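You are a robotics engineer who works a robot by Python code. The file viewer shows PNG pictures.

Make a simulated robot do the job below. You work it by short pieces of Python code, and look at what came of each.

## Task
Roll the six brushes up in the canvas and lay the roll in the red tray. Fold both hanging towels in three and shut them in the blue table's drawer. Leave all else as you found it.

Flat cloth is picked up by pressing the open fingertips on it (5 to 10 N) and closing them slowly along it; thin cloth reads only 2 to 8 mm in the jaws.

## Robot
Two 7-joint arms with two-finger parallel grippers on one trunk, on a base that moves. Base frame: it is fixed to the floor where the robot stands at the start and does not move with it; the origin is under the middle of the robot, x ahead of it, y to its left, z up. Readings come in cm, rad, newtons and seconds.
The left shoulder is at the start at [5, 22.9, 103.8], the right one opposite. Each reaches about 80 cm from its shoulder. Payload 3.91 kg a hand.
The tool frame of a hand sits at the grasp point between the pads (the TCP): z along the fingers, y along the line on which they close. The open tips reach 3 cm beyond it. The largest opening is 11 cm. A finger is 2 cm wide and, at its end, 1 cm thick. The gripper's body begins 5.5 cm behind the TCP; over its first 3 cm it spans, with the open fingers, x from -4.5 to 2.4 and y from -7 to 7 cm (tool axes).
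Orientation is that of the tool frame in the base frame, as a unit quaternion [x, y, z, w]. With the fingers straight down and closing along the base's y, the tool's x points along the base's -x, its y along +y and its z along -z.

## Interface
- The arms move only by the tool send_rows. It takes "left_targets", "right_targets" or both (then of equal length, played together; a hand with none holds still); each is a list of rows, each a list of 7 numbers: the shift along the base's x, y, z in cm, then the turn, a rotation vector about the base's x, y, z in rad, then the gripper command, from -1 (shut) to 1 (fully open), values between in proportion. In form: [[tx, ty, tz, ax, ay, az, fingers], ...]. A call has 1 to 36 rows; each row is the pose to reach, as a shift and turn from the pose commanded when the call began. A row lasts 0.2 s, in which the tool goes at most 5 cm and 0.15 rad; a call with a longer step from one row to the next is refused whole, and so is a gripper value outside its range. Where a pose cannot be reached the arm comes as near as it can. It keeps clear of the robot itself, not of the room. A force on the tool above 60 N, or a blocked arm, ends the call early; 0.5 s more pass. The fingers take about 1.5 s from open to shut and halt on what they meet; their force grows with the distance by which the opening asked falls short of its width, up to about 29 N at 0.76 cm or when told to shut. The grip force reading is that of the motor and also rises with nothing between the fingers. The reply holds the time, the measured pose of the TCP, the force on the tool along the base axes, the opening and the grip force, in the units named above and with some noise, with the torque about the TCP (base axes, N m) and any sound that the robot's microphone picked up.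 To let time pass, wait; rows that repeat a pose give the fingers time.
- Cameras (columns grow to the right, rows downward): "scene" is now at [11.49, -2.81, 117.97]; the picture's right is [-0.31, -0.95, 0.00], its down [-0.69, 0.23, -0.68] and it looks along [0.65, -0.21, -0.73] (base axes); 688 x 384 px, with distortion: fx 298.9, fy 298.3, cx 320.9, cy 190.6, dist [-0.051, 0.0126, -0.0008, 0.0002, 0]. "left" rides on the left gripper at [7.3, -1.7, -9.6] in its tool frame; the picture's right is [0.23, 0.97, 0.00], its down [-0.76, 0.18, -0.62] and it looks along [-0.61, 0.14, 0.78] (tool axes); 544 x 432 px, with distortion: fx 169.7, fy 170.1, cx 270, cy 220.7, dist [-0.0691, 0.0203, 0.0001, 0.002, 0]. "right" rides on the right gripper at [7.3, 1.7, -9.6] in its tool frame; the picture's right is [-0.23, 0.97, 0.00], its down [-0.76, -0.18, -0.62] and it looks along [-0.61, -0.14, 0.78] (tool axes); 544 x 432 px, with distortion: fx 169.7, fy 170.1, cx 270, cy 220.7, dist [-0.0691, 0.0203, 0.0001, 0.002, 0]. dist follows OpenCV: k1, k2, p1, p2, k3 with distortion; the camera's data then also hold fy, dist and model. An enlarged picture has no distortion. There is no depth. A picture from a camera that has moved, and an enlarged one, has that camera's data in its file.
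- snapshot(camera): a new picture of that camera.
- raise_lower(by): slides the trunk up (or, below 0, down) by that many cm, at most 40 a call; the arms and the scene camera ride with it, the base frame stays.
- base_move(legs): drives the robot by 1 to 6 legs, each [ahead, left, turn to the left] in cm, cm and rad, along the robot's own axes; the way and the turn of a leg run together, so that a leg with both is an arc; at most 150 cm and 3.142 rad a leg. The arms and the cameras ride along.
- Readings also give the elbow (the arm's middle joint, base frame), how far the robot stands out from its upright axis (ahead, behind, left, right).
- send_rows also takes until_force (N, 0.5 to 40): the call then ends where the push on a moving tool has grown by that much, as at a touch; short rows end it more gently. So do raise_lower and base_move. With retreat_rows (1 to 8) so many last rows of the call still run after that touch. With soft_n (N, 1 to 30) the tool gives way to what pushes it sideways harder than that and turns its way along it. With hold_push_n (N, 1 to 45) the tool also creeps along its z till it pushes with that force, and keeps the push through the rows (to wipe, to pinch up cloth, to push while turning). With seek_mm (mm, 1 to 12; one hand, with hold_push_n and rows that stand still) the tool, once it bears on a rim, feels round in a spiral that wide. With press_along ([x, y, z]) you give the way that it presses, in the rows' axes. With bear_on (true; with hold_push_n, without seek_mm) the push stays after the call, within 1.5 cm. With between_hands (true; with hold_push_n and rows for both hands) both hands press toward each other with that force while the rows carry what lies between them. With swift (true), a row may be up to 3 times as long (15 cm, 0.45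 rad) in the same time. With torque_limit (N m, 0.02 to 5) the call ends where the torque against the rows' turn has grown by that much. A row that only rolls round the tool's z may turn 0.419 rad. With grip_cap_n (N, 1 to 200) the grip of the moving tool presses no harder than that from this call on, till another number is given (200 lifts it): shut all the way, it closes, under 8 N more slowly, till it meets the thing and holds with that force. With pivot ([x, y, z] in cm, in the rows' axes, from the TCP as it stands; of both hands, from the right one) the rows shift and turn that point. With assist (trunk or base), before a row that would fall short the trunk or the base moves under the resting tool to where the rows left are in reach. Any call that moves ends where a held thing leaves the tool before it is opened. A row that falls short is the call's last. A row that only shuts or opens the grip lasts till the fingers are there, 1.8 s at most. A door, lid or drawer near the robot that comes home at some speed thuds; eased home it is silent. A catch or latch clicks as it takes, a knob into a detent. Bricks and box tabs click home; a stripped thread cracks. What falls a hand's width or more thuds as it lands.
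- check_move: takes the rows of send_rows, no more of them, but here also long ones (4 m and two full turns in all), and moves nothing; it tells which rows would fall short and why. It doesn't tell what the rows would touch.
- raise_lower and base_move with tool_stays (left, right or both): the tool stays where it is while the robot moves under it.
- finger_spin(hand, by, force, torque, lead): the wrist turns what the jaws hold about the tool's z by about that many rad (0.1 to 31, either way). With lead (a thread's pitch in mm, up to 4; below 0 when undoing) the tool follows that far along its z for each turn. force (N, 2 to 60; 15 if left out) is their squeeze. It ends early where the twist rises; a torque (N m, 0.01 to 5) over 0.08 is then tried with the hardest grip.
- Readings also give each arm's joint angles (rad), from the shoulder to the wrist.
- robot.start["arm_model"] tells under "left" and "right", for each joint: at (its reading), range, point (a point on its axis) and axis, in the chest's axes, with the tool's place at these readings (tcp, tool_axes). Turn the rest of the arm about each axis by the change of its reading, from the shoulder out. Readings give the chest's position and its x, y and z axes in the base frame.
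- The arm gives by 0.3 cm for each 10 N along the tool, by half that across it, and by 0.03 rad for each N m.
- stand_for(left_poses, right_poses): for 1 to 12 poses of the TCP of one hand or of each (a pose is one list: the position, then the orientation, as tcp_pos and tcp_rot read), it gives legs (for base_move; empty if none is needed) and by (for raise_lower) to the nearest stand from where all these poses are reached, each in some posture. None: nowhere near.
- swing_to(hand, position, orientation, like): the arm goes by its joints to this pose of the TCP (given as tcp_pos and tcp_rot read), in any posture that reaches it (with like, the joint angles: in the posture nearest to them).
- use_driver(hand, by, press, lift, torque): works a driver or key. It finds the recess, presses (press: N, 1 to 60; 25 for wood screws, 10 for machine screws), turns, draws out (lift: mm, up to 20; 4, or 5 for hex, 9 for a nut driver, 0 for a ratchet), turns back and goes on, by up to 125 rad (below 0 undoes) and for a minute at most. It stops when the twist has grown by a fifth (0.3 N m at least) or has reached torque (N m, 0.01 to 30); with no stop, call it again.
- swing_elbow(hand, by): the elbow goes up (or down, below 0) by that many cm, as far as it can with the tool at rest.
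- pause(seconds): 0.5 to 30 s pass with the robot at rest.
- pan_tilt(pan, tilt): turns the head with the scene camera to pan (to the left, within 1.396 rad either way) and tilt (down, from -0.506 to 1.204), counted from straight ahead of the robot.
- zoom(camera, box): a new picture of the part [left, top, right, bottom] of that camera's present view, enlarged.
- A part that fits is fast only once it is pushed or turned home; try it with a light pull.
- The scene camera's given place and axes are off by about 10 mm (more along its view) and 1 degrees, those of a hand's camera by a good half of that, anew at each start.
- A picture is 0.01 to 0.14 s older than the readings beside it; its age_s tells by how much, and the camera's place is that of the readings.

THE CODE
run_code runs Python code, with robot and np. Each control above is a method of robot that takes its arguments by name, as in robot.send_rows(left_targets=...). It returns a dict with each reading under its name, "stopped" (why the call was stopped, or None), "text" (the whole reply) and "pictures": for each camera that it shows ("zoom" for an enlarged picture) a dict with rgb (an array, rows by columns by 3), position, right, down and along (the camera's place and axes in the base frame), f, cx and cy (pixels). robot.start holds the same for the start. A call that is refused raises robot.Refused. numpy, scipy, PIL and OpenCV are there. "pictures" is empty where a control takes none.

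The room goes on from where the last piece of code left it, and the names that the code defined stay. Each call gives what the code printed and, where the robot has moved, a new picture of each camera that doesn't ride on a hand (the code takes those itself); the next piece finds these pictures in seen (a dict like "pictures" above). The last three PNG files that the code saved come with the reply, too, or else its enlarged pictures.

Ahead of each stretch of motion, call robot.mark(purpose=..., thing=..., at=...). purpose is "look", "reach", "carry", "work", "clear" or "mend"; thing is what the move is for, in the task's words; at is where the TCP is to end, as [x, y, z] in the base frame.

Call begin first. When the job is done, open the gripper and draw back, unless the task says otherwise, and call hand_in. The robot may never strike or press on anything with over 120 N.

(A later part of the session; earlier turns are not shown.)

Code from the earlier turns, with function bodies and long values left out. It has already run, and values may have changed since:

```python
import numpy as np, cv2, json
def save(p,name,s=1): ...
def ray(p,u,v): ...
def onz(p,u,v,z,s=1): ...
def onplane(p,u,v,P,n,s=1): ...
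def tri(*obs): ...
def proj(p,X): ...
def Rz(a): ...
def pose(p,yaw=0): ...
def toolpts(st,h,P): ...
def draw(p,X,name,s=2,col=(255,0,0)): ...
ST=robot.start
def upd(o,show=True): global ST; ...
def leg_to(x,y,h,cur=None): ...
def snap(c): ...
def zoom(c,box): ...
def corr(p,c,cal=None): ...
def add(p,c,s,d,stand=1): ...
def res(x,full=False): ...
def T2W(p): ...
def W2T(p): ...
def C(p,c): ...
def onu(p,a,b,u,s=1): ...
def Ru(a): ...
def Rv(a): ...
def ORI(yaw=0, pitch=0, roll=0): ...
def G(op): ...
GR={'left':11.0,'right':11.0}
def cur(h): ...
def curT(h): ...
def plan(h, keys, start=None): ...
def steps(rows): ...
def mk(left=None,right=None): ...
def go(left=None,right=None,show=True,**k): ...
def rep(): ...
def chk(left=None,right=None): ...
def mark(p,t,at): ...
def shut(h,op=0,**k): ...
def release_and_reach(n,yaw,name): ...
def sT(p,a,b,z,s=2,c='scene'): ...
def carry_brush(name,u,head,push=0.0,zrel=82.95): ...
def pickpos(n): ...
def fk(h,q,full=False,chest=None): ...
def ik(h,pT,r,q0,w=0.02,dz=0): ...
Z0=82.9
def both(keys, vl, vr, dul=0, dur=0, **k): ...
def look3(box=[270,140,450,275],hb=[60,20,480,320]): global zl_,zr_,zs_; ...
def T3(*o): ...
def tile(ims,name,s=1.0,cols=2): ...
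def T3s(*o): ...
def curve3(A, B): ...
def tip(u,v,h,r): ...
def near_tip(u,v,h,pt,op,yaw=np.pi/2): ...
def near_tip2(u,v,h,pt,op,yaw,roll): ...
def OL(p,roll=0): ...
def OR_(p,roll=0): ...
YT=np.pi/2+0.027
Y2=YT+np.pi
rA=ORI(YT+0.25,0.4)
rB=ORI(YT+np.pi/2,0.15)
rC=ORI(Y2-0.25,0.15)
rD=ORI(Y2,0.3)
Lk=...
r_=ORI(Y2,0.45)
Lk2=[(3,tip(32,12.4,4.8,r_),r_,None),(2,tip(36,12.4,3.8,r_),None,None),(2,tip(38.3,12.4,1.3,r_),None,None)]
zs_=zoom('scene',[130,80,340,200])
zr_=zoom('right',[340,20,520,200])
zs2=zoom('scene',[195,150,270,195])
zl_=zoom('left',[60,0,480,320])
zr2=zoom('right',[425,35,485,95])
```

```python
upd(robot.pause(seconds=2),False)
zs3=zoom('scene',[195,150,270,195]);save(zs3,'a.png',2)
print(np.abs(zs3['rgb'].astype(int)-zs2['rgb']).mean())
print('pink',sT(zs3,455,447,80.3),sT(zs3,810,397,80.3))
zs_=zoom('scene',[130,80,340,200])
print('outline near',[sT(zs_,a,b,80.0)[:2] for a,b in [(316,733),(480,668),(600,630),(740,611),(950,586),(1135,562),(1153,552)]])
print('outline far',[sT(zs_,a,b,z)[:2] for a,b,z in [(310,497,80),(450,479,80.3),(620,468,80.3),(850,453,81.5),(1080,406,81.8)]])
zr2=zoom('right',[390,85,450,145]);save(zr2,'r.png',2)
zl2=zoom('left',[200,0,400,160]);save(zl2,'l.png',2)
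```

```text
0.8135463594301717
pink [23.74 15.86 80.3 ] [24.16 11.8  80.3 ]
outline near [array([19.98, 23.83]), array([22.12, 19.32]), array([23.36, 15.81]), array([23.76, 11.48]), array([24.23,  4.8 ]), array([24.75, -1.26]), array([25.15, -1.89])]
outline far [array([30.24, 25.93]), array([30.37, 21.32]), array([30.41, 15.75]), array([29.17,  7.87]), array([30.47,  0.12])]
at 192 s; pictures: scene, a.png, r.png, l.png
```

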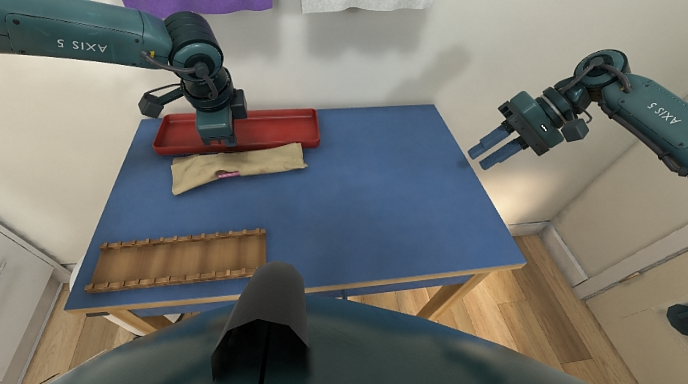

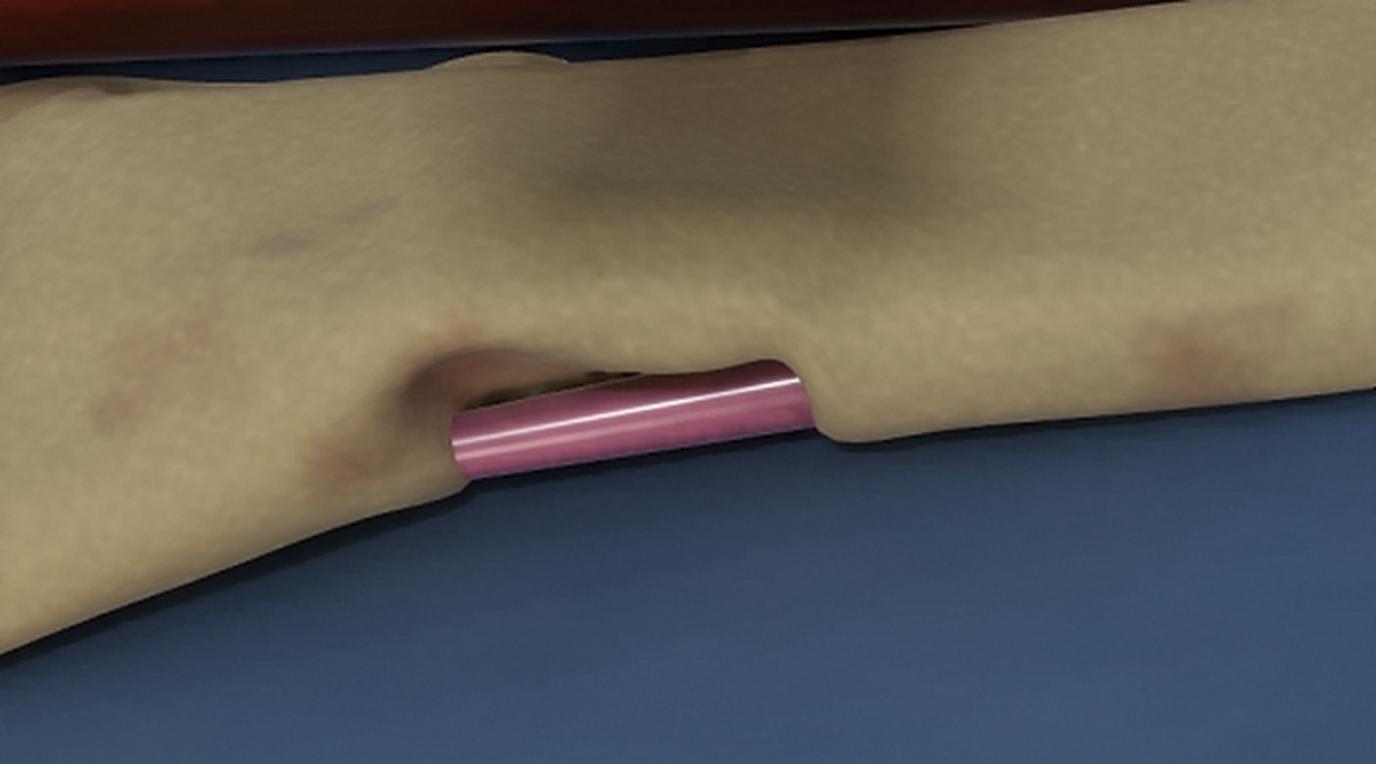

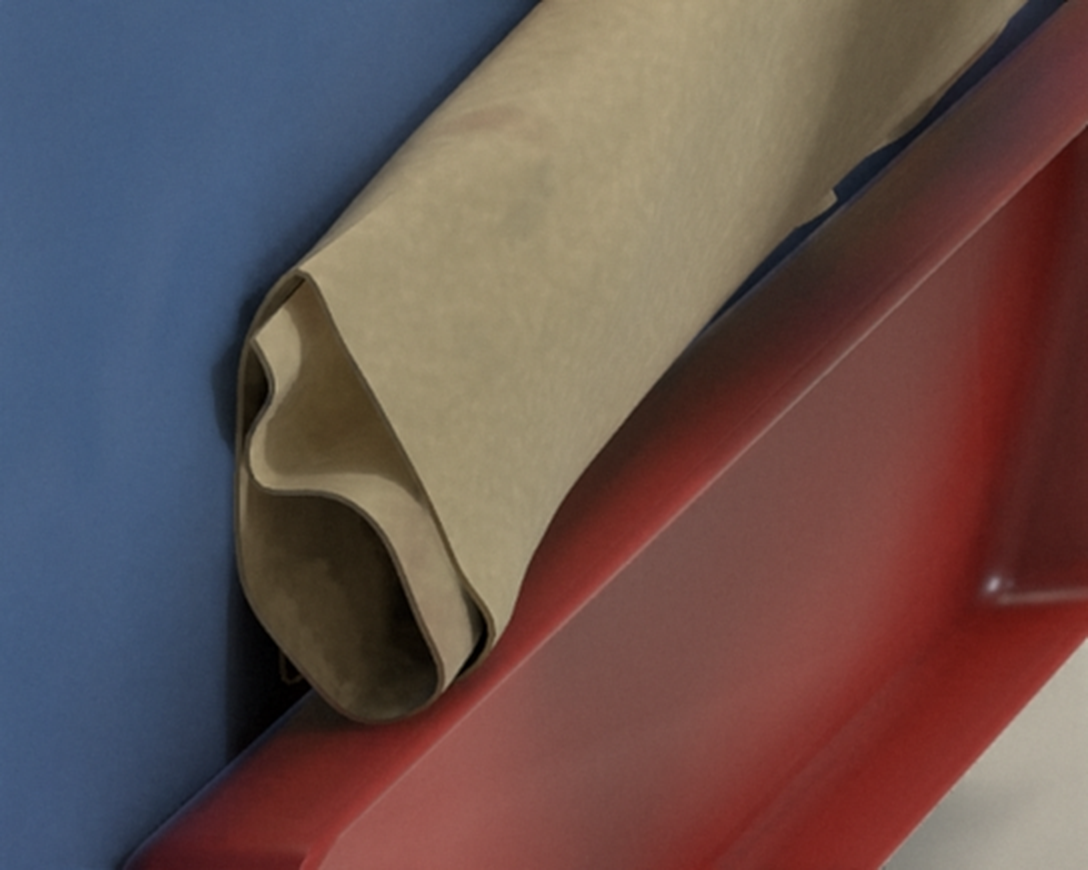

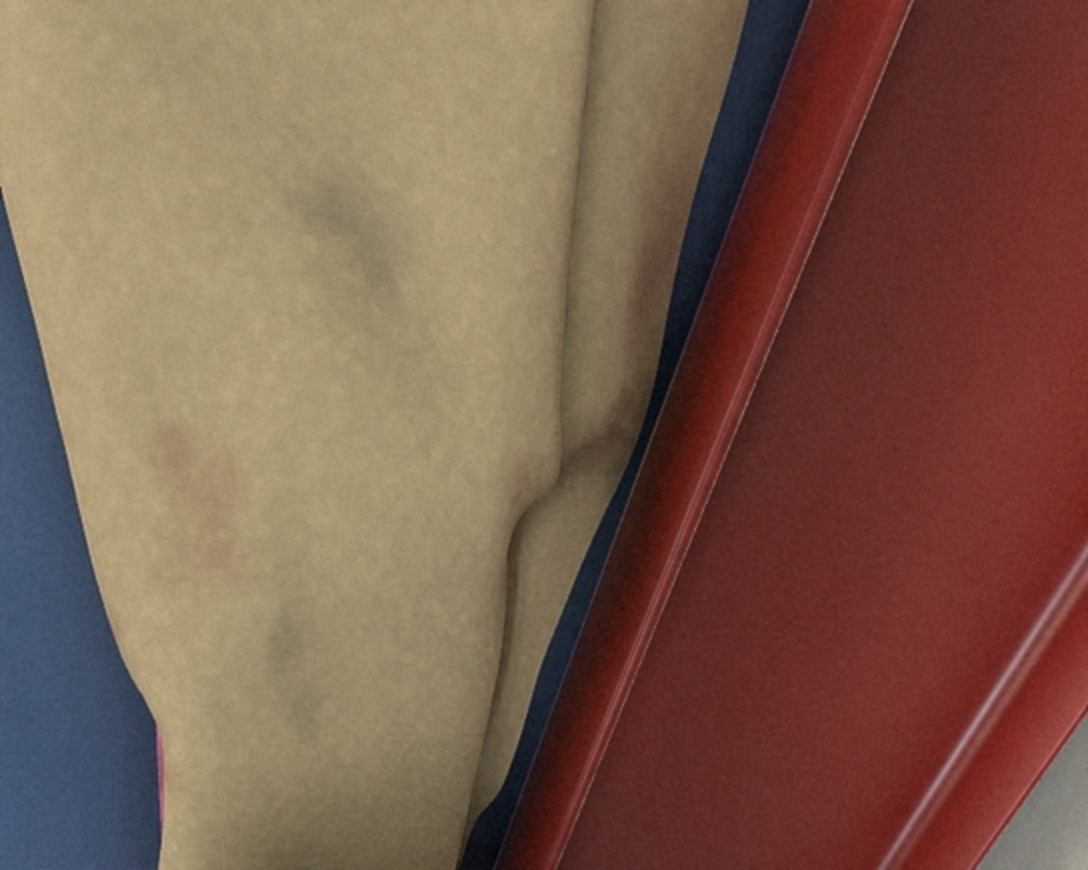

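```python
GR['left']=0
Lk=[(12,[25.2,23.0,Z0+5],ORI(np.pi),0),(2,None,None,None),(4,[25.2,23.0,Z0+0.9],None,None)]
Rk=[(5,[21,-27,91],ORI(-0.6,0,0.4),0),(9,[27.2,0.1,Z0+6],ORI(-np.pi/2),None),(4,[27.2,0.1,Z0+0.9],None,None)]
chk(left=Lk,right=Rk)
mark('mend','roll',Lk[-1][1])
go(left=Lk,right=Rk,show=False)
go(left=[(5,None,None,None)],right=[(5,None,None,None)],hold_push_n=3,grip_cap_n=200)
look3(box=[130,90,350,215],hb=[60,0,480,320])
```

```text
left_targets 18 (np.float64(1.41), np.float64(0.135))
right_targets 18 (np.float64(4.17), np.float64(0.116))
every row is in reach
t 197.6 stopped: None chest z 111.7
  left T [25.2  22.98 83.17] F [0.1  0.01 0.  ] open 0.0 grip 22.1 q [ 1.68  0.61 -2.05  1.4  -1.4   1.17  0.75]
  right T [27.24  0.12 83.2 ] F [0.2  0.02 0.  ] open 0.0 grip 22.3 q [ 1.26  0.05 -1.32  0.95 -1.96  1.58 -0.74]
at 198 s; pictures: scene, l.png, r.png, s.png
```

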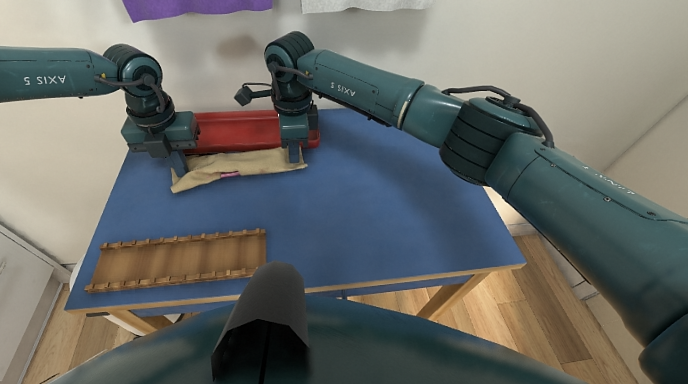

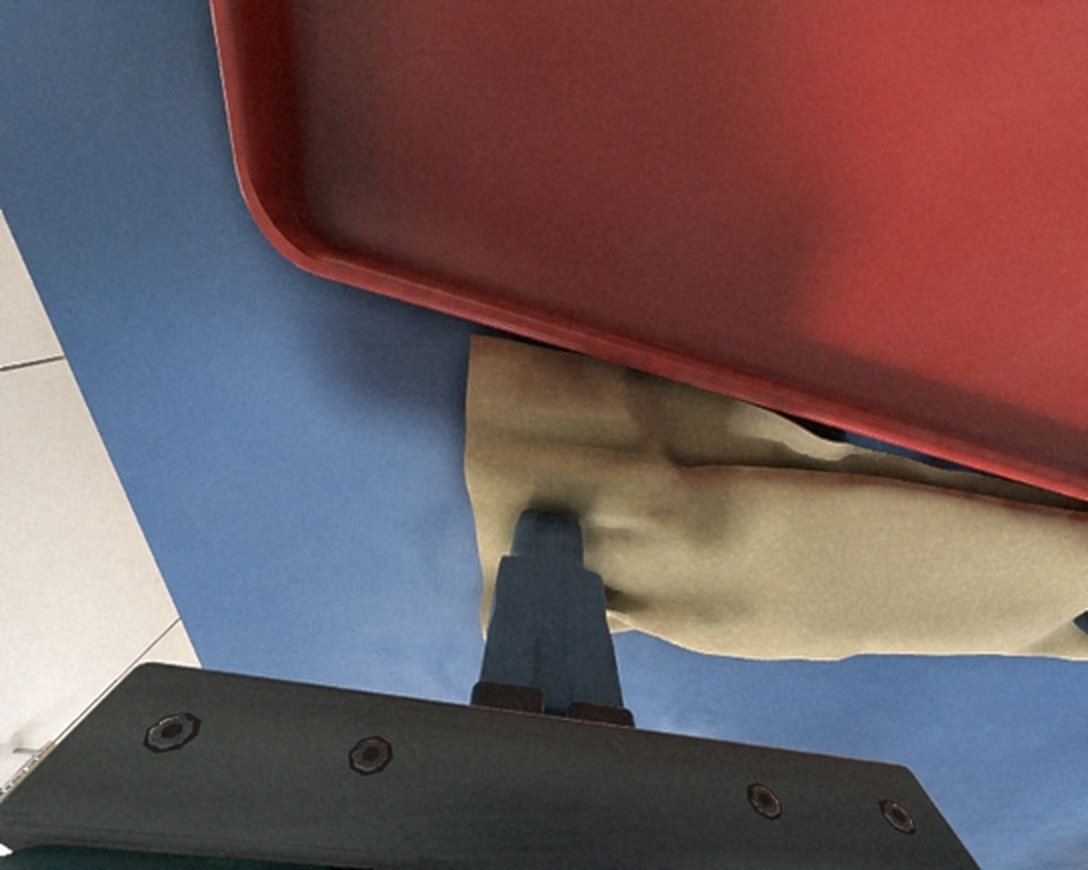

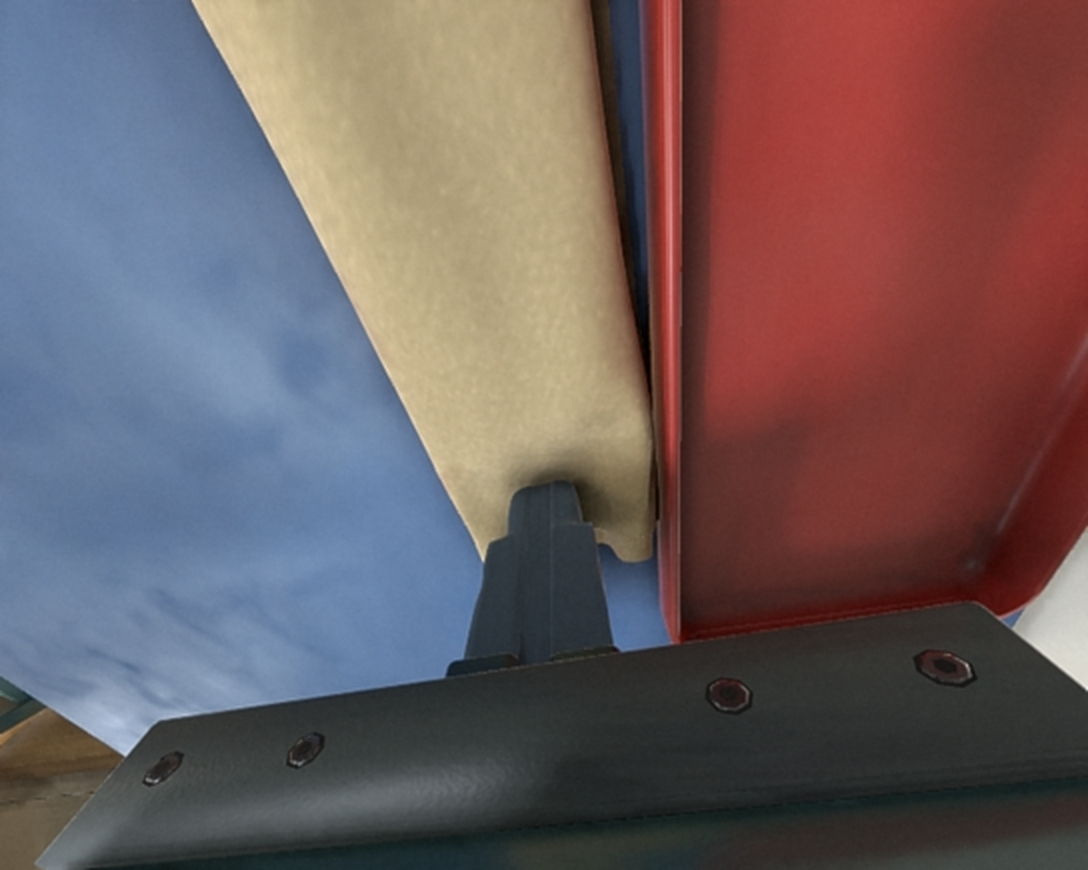

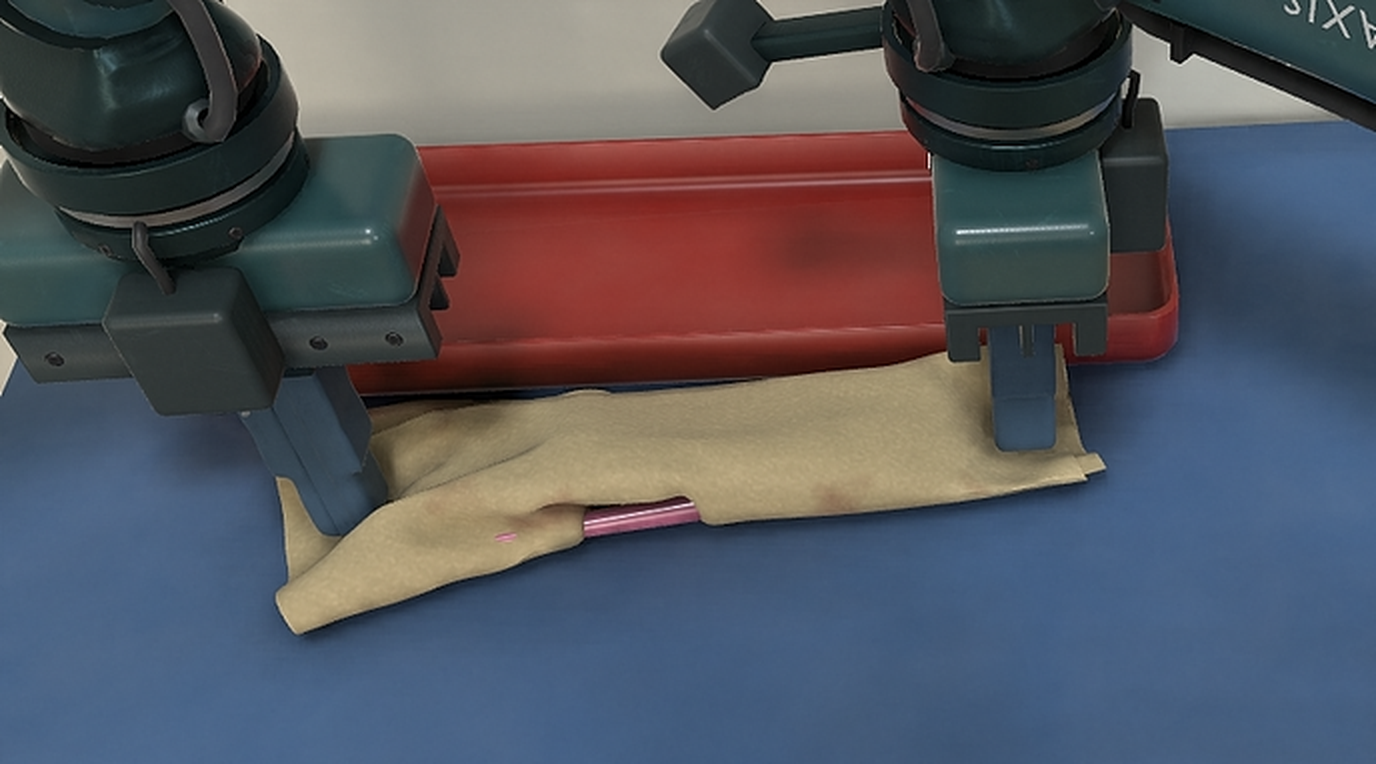

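```python
s=snap('scene'); save(s,'s.png',2)
l=snap('left'); save(l,'l.png',2)
r=snap('right'); save(r,'r.png',2)
rep()
```

```text
t 197.6 stopped: None chest z 111.7
  left T [25.2  22.98 83.17] F [0.1  0.01 0.  ] open 0.0 grip 22.1 q [ 1.68  0.61 -2.05  1.4  -1.4   1.17  0.75]
  right T [27.24  0.12 83.2 ] F [0.2  0.02 0.  ] open 0.0 grip 22.3 q [ 1.26  0.05 -1.32  0.95 -1.96  1.58 -0.74]
at 198 s; pictures: s.png, l.png, r.png
```

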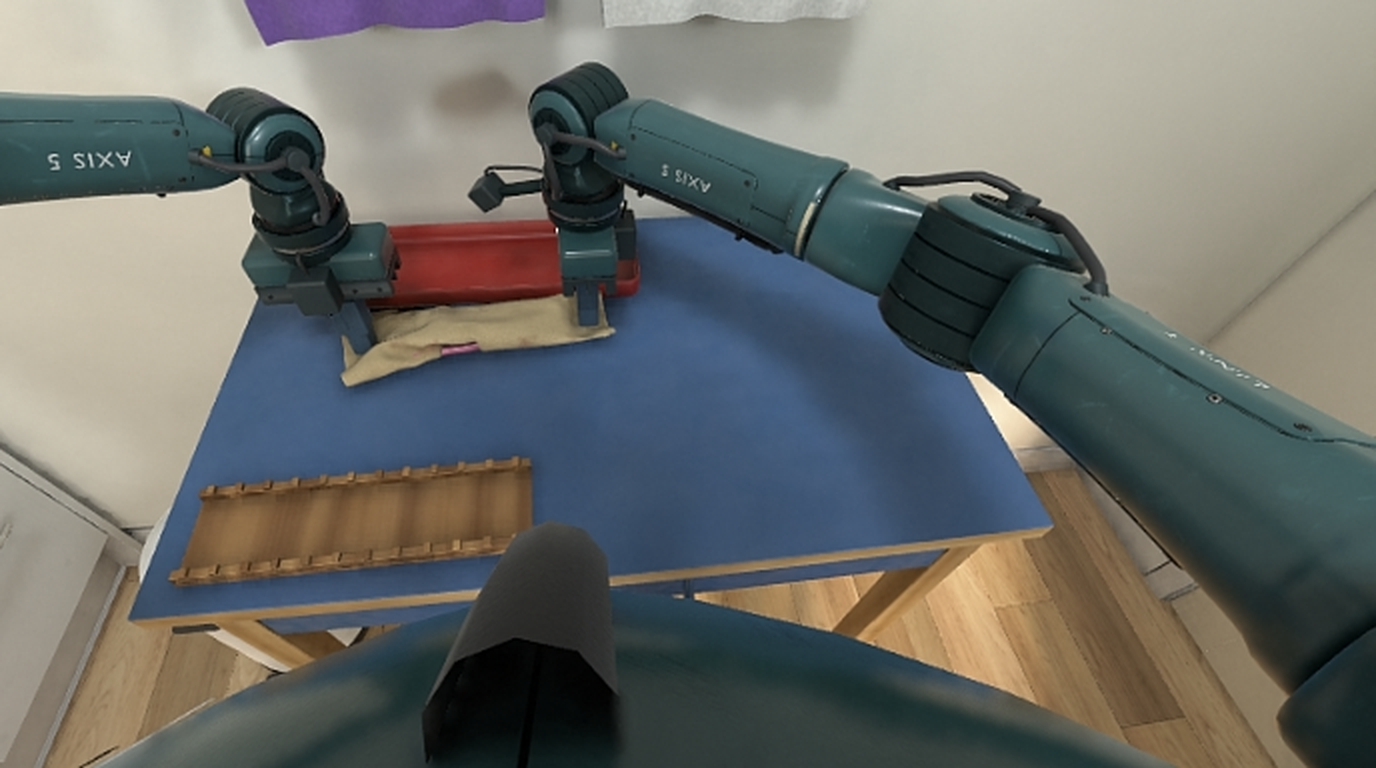

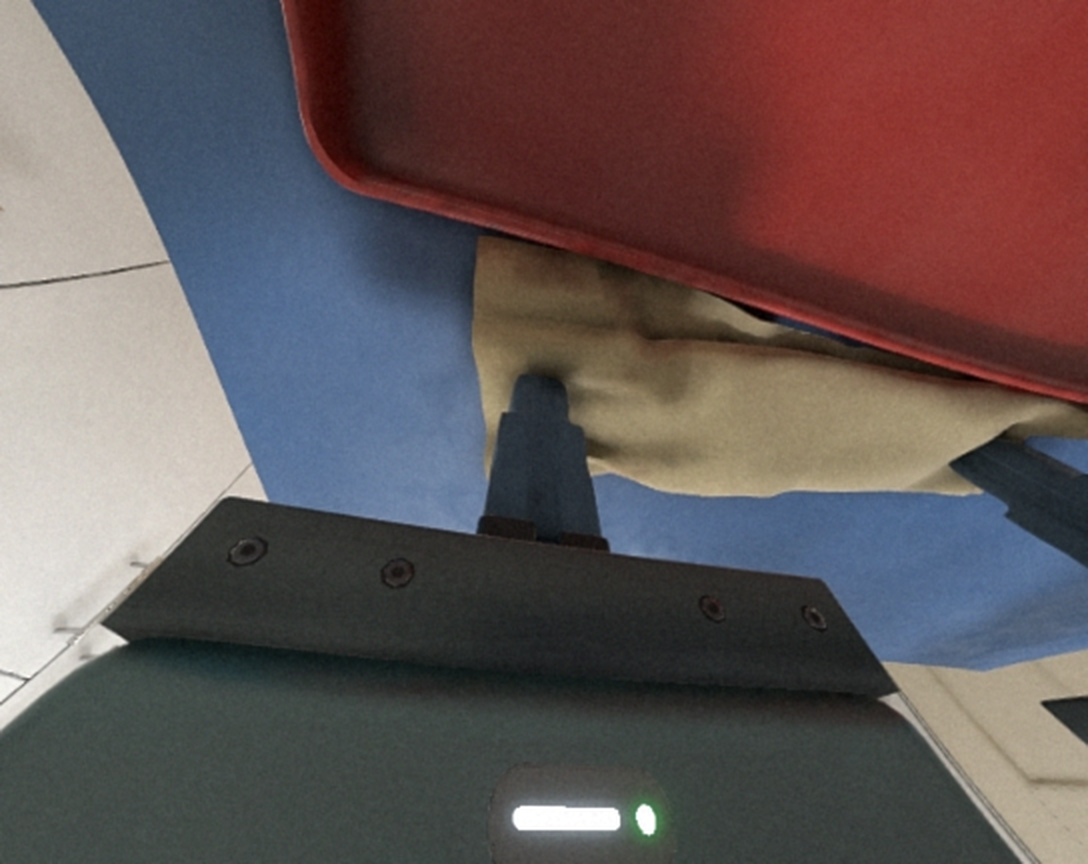

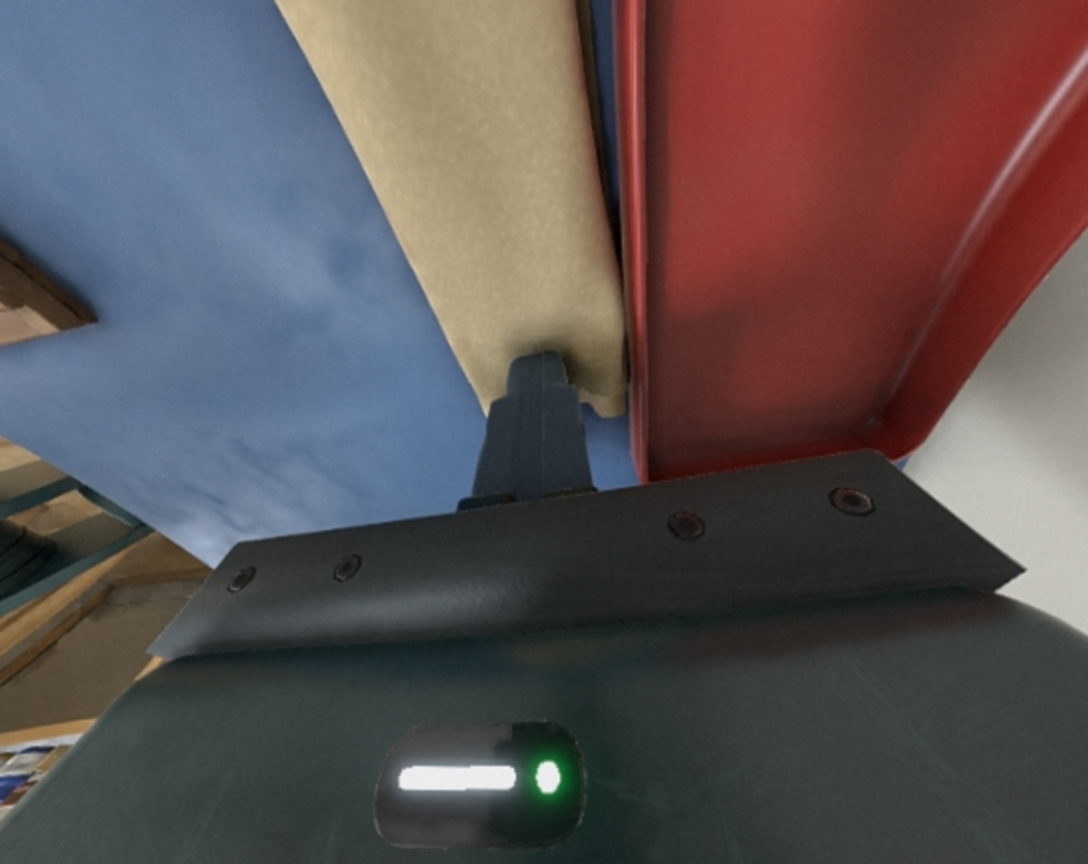

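```python
zs_=zoom('scene',[160,130,320,220]);save(zs_,'s.png',2)
zl_=zoom('left',[225,100,544,300]);save(zl_,'l.png',2)
zr_=zoom('right',[120,0,360,220]);save(zr_,'r.png',2)
```

```text
at 198 s; pictures: s.png, l.png, r.png
```

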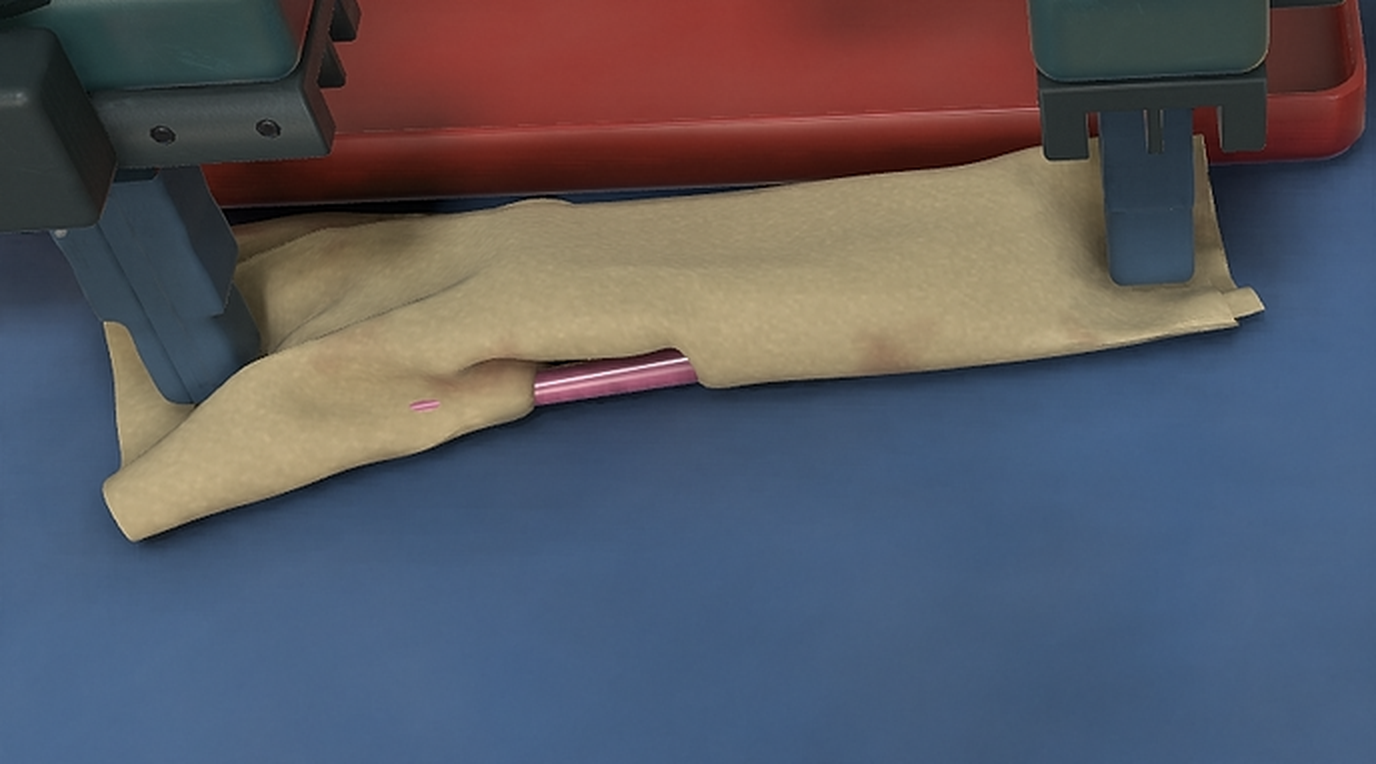

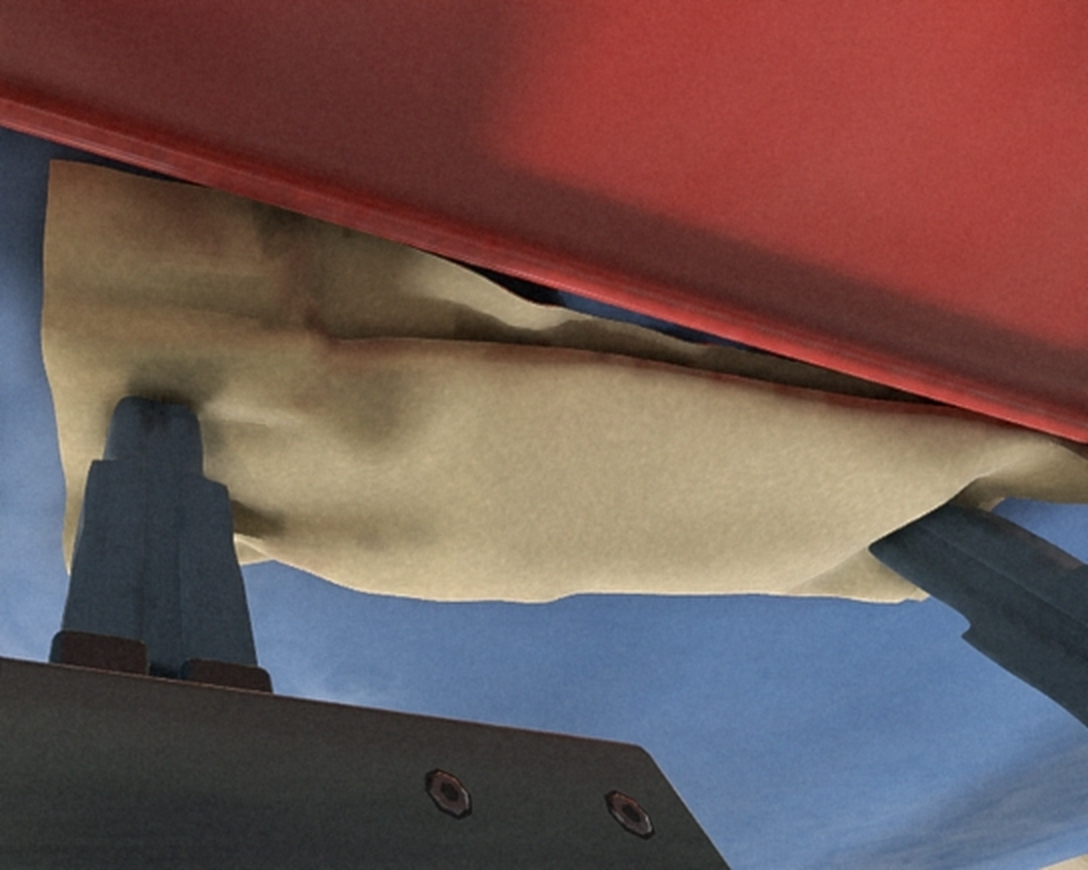

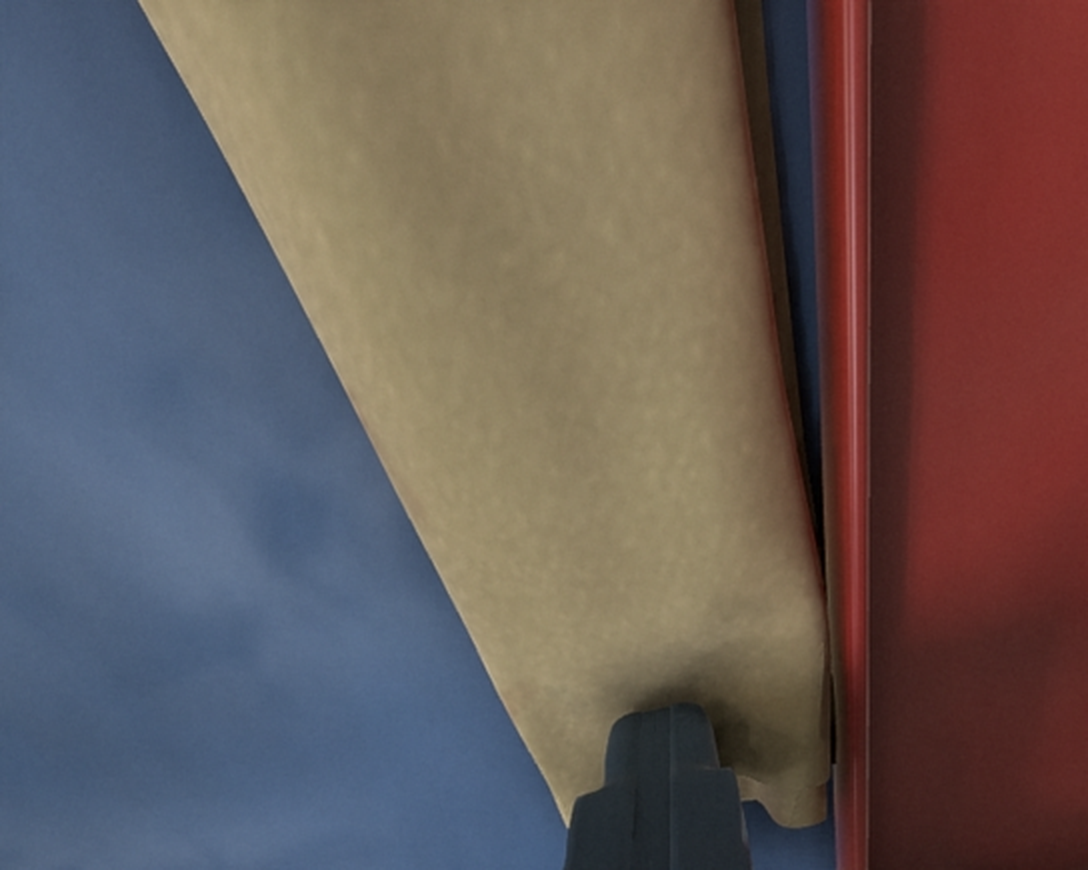

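```python
c0=np.array([26.7,11.8]);c1=np.array([19.5,-9.2]);dy=-0.06
def mv(p,s,dy=dy):
    a=dy*s;Rm=np.array([[np.cos(a),-np.sin(a)],[np.sin(a),np.cos(a)]])
    return c0+(c1-c0)*np.array([min(1,s*1.5),s])+Rm@(p[:2]-c0)
pl=curT('left')[0] if isinstance(curT('left'),tuple) else curT('left');pr=curT('right')[0] if isinstance(curT('right'),tuple) else curT('right')
print(pl,pr)
L=[(4,None,None,None)];Rr=[(4,None,None,None)]
for s in (0.15,0.4,0.7,0.92,1.0):
    L.append((4,[*mv(pl,s),pl[2]],ORI(np.pi+dy*s),None));Rr.append((4,[*mv(pr,s),pr[2]],ORI(-np.pi/2+dy*s),None))
chk(L,Rr);print(L[-1][1],Rr[-1][1])
```

```text
[25.2  22.98 83.17] [27.24  0.12 83.2 ]
left_targets 24 (np.float64(1.87), np.float64(0.004))
right_targets 24 (np.float64(1.93), np.float64(0.005))
every row is in reach
[np.float64(18.67289722609226), np.float64(2.0475572392564505), np.float64(83.17)] [np.float64(19.337059588262505), np.float64(-20.887439781817623), np.float64(83.2)]
at 198 s; pictures: scene
```

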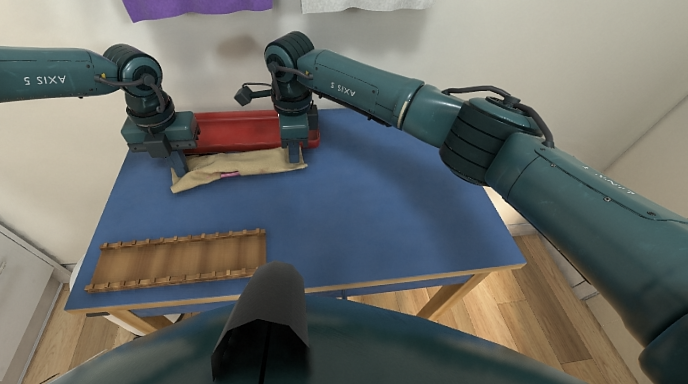

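```python
mark('mend','roll of brushes',L[-1][1])
go(L,Rr,hold_push_n=3)
zs_=zoom('scene',[250,130,450,242]);save(zs_,'s.png',2)
zl_=zoom('left',[225,100,544,330]);save(zl_,'l.png',2)
zr_=zoom('right',[120,0,400,230]);save(zr_,'r.png',2)
```

```text
t 203.1 stopped: None chest z 111.69
  left T [18.64  2.07 82.95] F [0.52 0.76 2.5 ] open 0.0 grip 22.3 q [ 1.63  0.17 -1.98  1.43 -1.45  1.19  1.19]
  right T [ 19.25 -20.86  82.95] F [0.38 1.15 2.6 ] open 0.0 grip 22.4 q [ 1.13  0.77 -1.26  1.65 -1.88  1.58 -0.7 ]
at 203 s; pictures: scene, s.png, l.png, r.png
```

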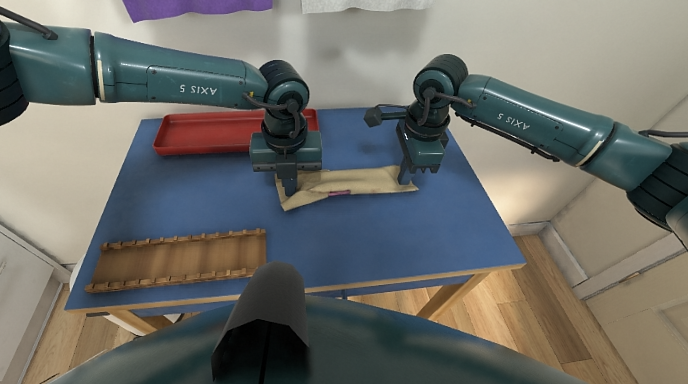

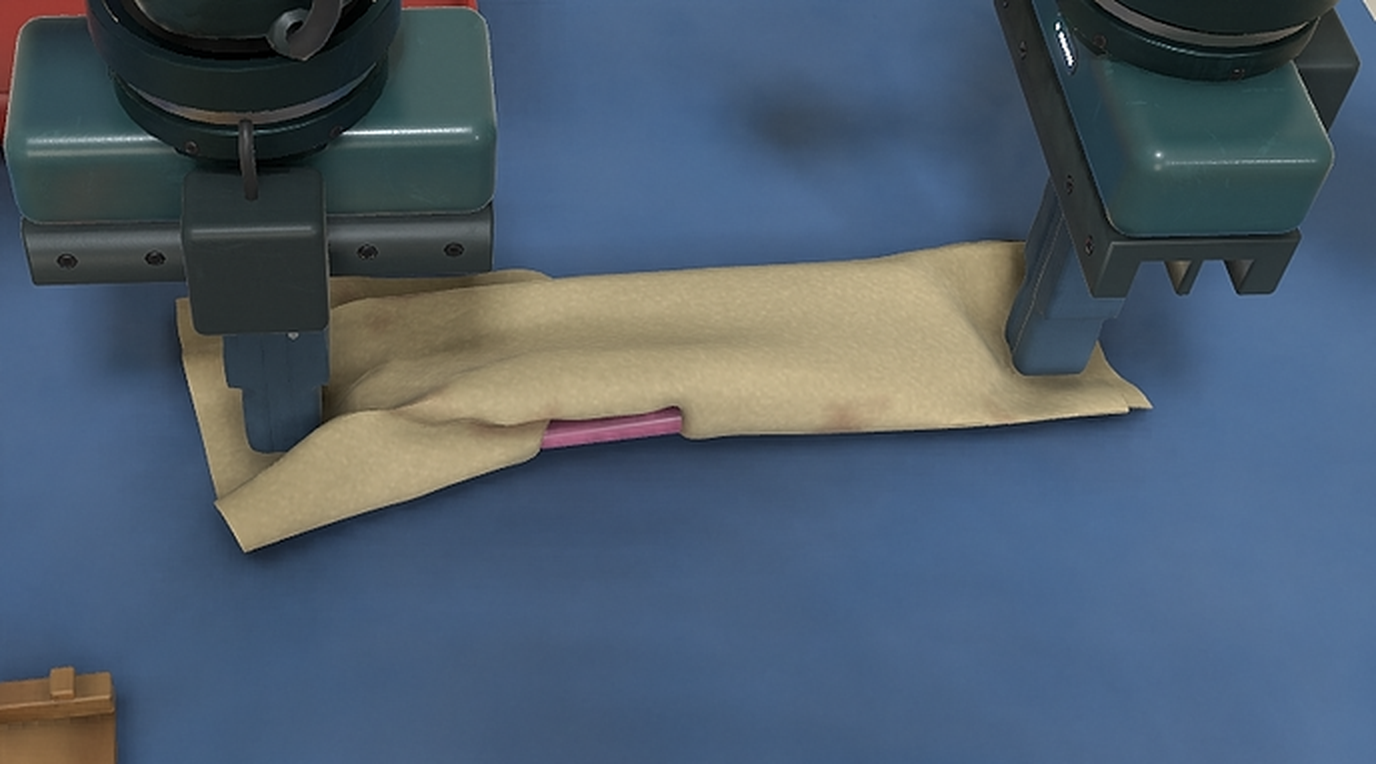

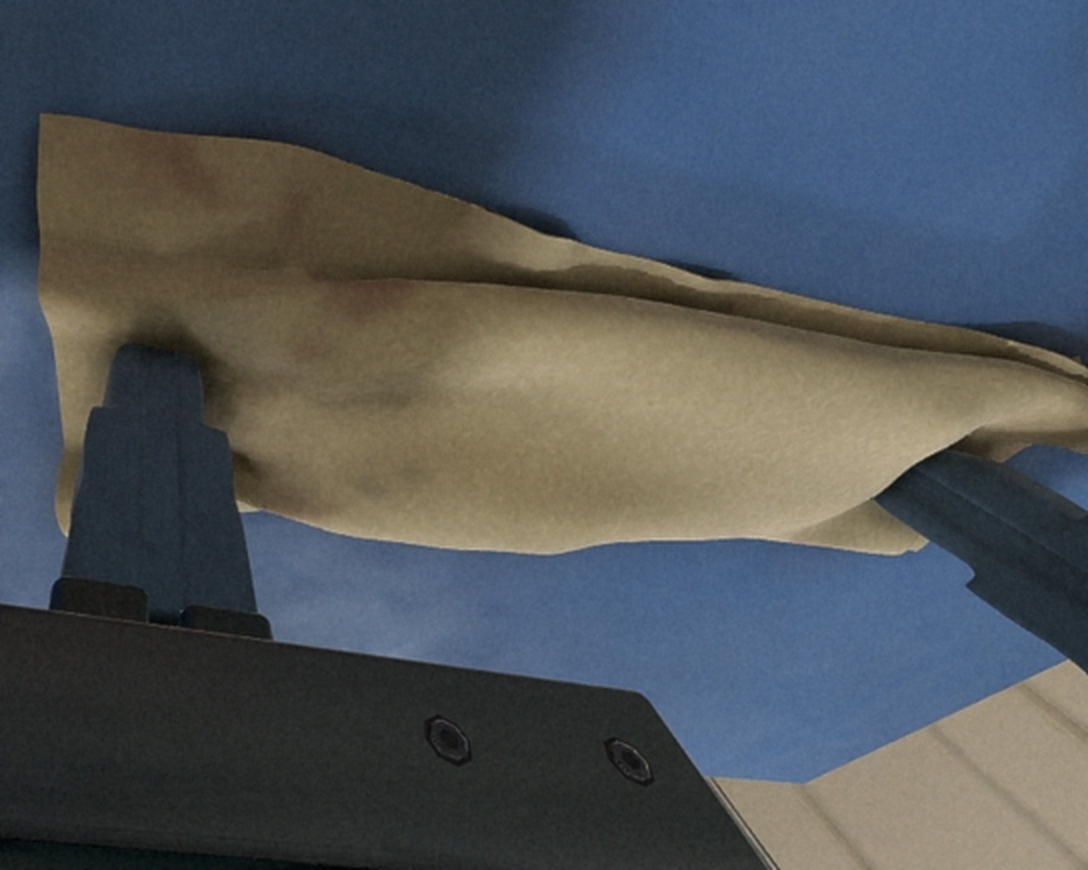

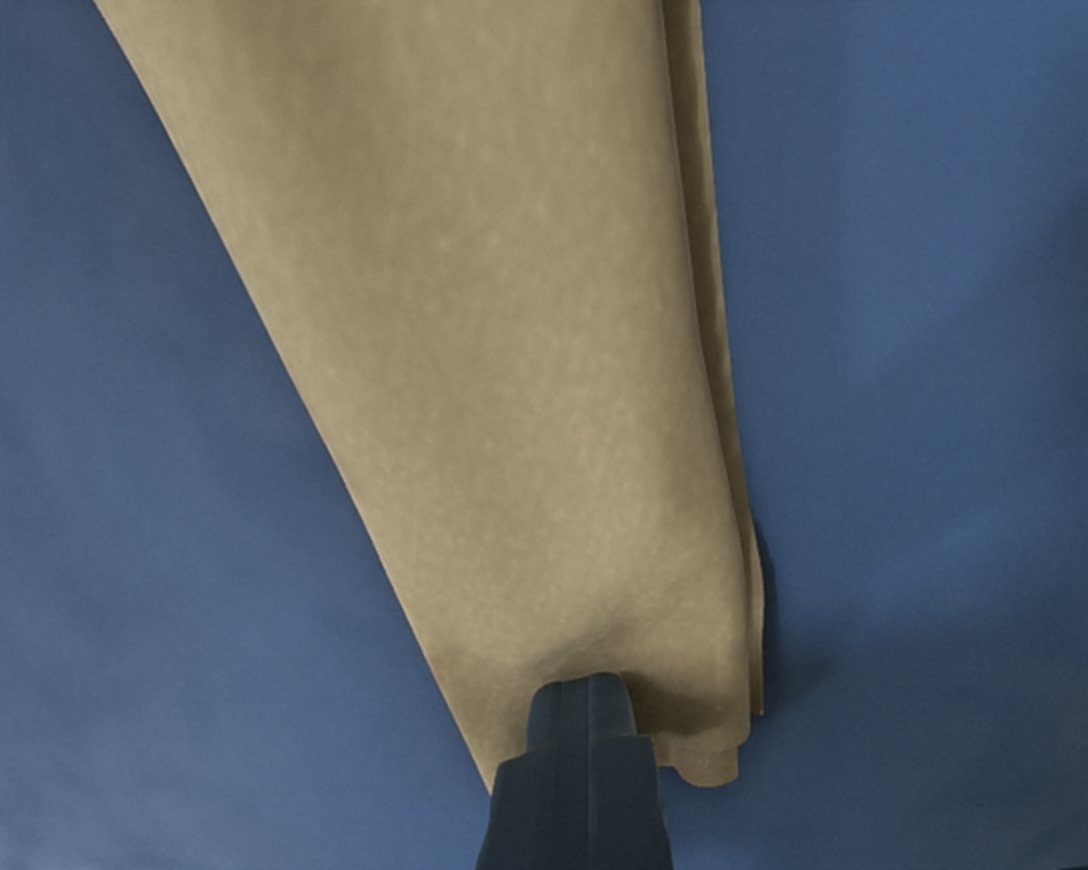

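```python
print('left cam tail edge')
for a,b in [(40,113),(150,128),(295,145),(430,190),(550,236),(700,272),(850,310),(1000,340),(1087,365)]:
    print((a,b),sT(zl_,a,b,79.8,c='left').round(1),sT(zl_,a,b,80.5,c='left').round(1))
print('left cam bulge/crease')
for a,b in [(40,295),(200,275),(400,279),(600,293),(800,330),(1000,357)]:
    print((a,b),sT(zl_,a,b,80.2,c='left').round(1),sT(zl_,a,b,81.2,c='left').round(1))
print('right cam tail edge')
for a,b in [(700,0),(712,200),(735,400),(750,520),(764,600),(763,714)]:
    print((a,b),sT(zr_,a,b,79.8,c='right').round(1),sT(zr_,a,b,80.5,c='right').round(1))
print('right cam bulge')
for a,b in [(663,0),(680,200),(710,400),(735,520),(748,600),(750,735),(738,778)]:
    print((a,b),sT(zr_,a,b,80.5,c='right').round(1),sT(zr_,a,b,81.2,c='right').round(1))
print('scene')
for a,b,z in [(177,298,79.8),(245,550,79.8),(217,503,81),(540,435,80.2),(682,420,80.2),(1152,407,79.8),(1128,412,79.8),(700,268,81.5),(1000,240,81.5)]:
    print((a,b),sT(zs_,a,b,z).round(1))
z2=zoom('left',[400,130,544,290]);save(z2,'l.png',2)
z3=zoom('right',[260,100,360,230]);save(z3,'r.png',2)
```

```text
left cam tail edge
(40, 113) [23.9  4.9 79.8] [24.   4.7 80.5]
(150, 128) [24.   2.8 79.8] [24.1  2.8 80.5]
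(295, 145) [24.2  0.  79.8] [24.3  0.2 80.5]
(430, 190) [23.9 -2.9 79.8] [24.  -2.6 80.5]
(550, 236) [23.5 -5.8 79.8] [23.6 -5.3 80.5]
(700, 272) [23.3 -9.5 79.8] [23.5 -8.8 80.5]
(850, 310) [ 23.1 -13.5  79.8] [ 23.3 -12.6  80.5]
(1000, 340) [ 23.1 -17.7  79.8] [ 23.2 -16.5  80.5]
(1087, 365) [ 22.9 -20.5  79.8] [ 23.1 -19.1  80.5]
left cam bulge/crease
(40, 295) [20.5  4.6 80.2] [20.9  4.5 81.2]
(200, 275) [21.5  1.3 80.2] [21.9  1.4 81.2]
(400, 279) [22.2 -2.9 80.2] [22.5 -2.4 81.2]
(600, 293) [22.6 -7.3 80.2] [22.9 -6.4 81.2]
(800, 330) [ 22.6 -12.3  80.2] [ 22.9 -11.   81.2]
(1000, 357) [ 22.8 -17.5  80.2] [ 23.1 -15.7  81.2]
right cam tail edge
(700, 0) [ 23.2 -11.8  79.8] [ 23.  -12.   80.5]
(712, 200) [ 23.1 -13.5  79.8] [ 22.9 -13.6  80.5]
(735, 400) [ 23.1 -15.9  79.8] [ 23.  -15.8  80.5]
(750, 520) [ 23.1 -17.7  79.8] [ 23.  -17.5  80.5]
(764, 600) [ 23.2 -19.2  79.8] [ 23.1 -18.9  80.5]
(763, 714) [ 23.  -21.7  79.8] [ 22.9 -21.3  80.5]
right cam bulge
(663, 0) [ 22.6 -11.8  80.5] [ 22.5 -12.   81.2]
(680, 200) [ 22.5 -13.5  80.5] [ 22.4 -13.5  81.2]
(710, 400) [ 22.6 -15.7  80.5] [ 22.5 -15.6  81.2]
(735, 520) [ 22.8 -17.4  80.5] [ 22.6 -17.3  81.2]
(748, 600) [ 22.8 -18.8  80.5] [ 22.7 -18.6  81.2]
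(750, 735) [ 22.6 -21.7  80.5] [ 22.5 -21.3  81.2]
(738, 778) [ 22.2 -22.7  80.5] [ 22.1 -22.2  81.2]
scene
(177, 298) [23.9  4.9 79.8]
(245, 550) [14.5  3.2 79.8]
(217, 503) [15.3  3.9 81. ]
(540, 435) [17.4 -5.2 80.2]
(682, 420) [17.6 -9.3 80.2]
(1152, 407) [ 17.  -23.1  79.8]
(1128, 412) [ 16.9 -22.4  79.8]
(700, 268) [ 22.1 -10.5  81.5]
(1000, 240) [ 22.4 -19.7  81.5]
at 203 s; pictures: l.png, r.png
```

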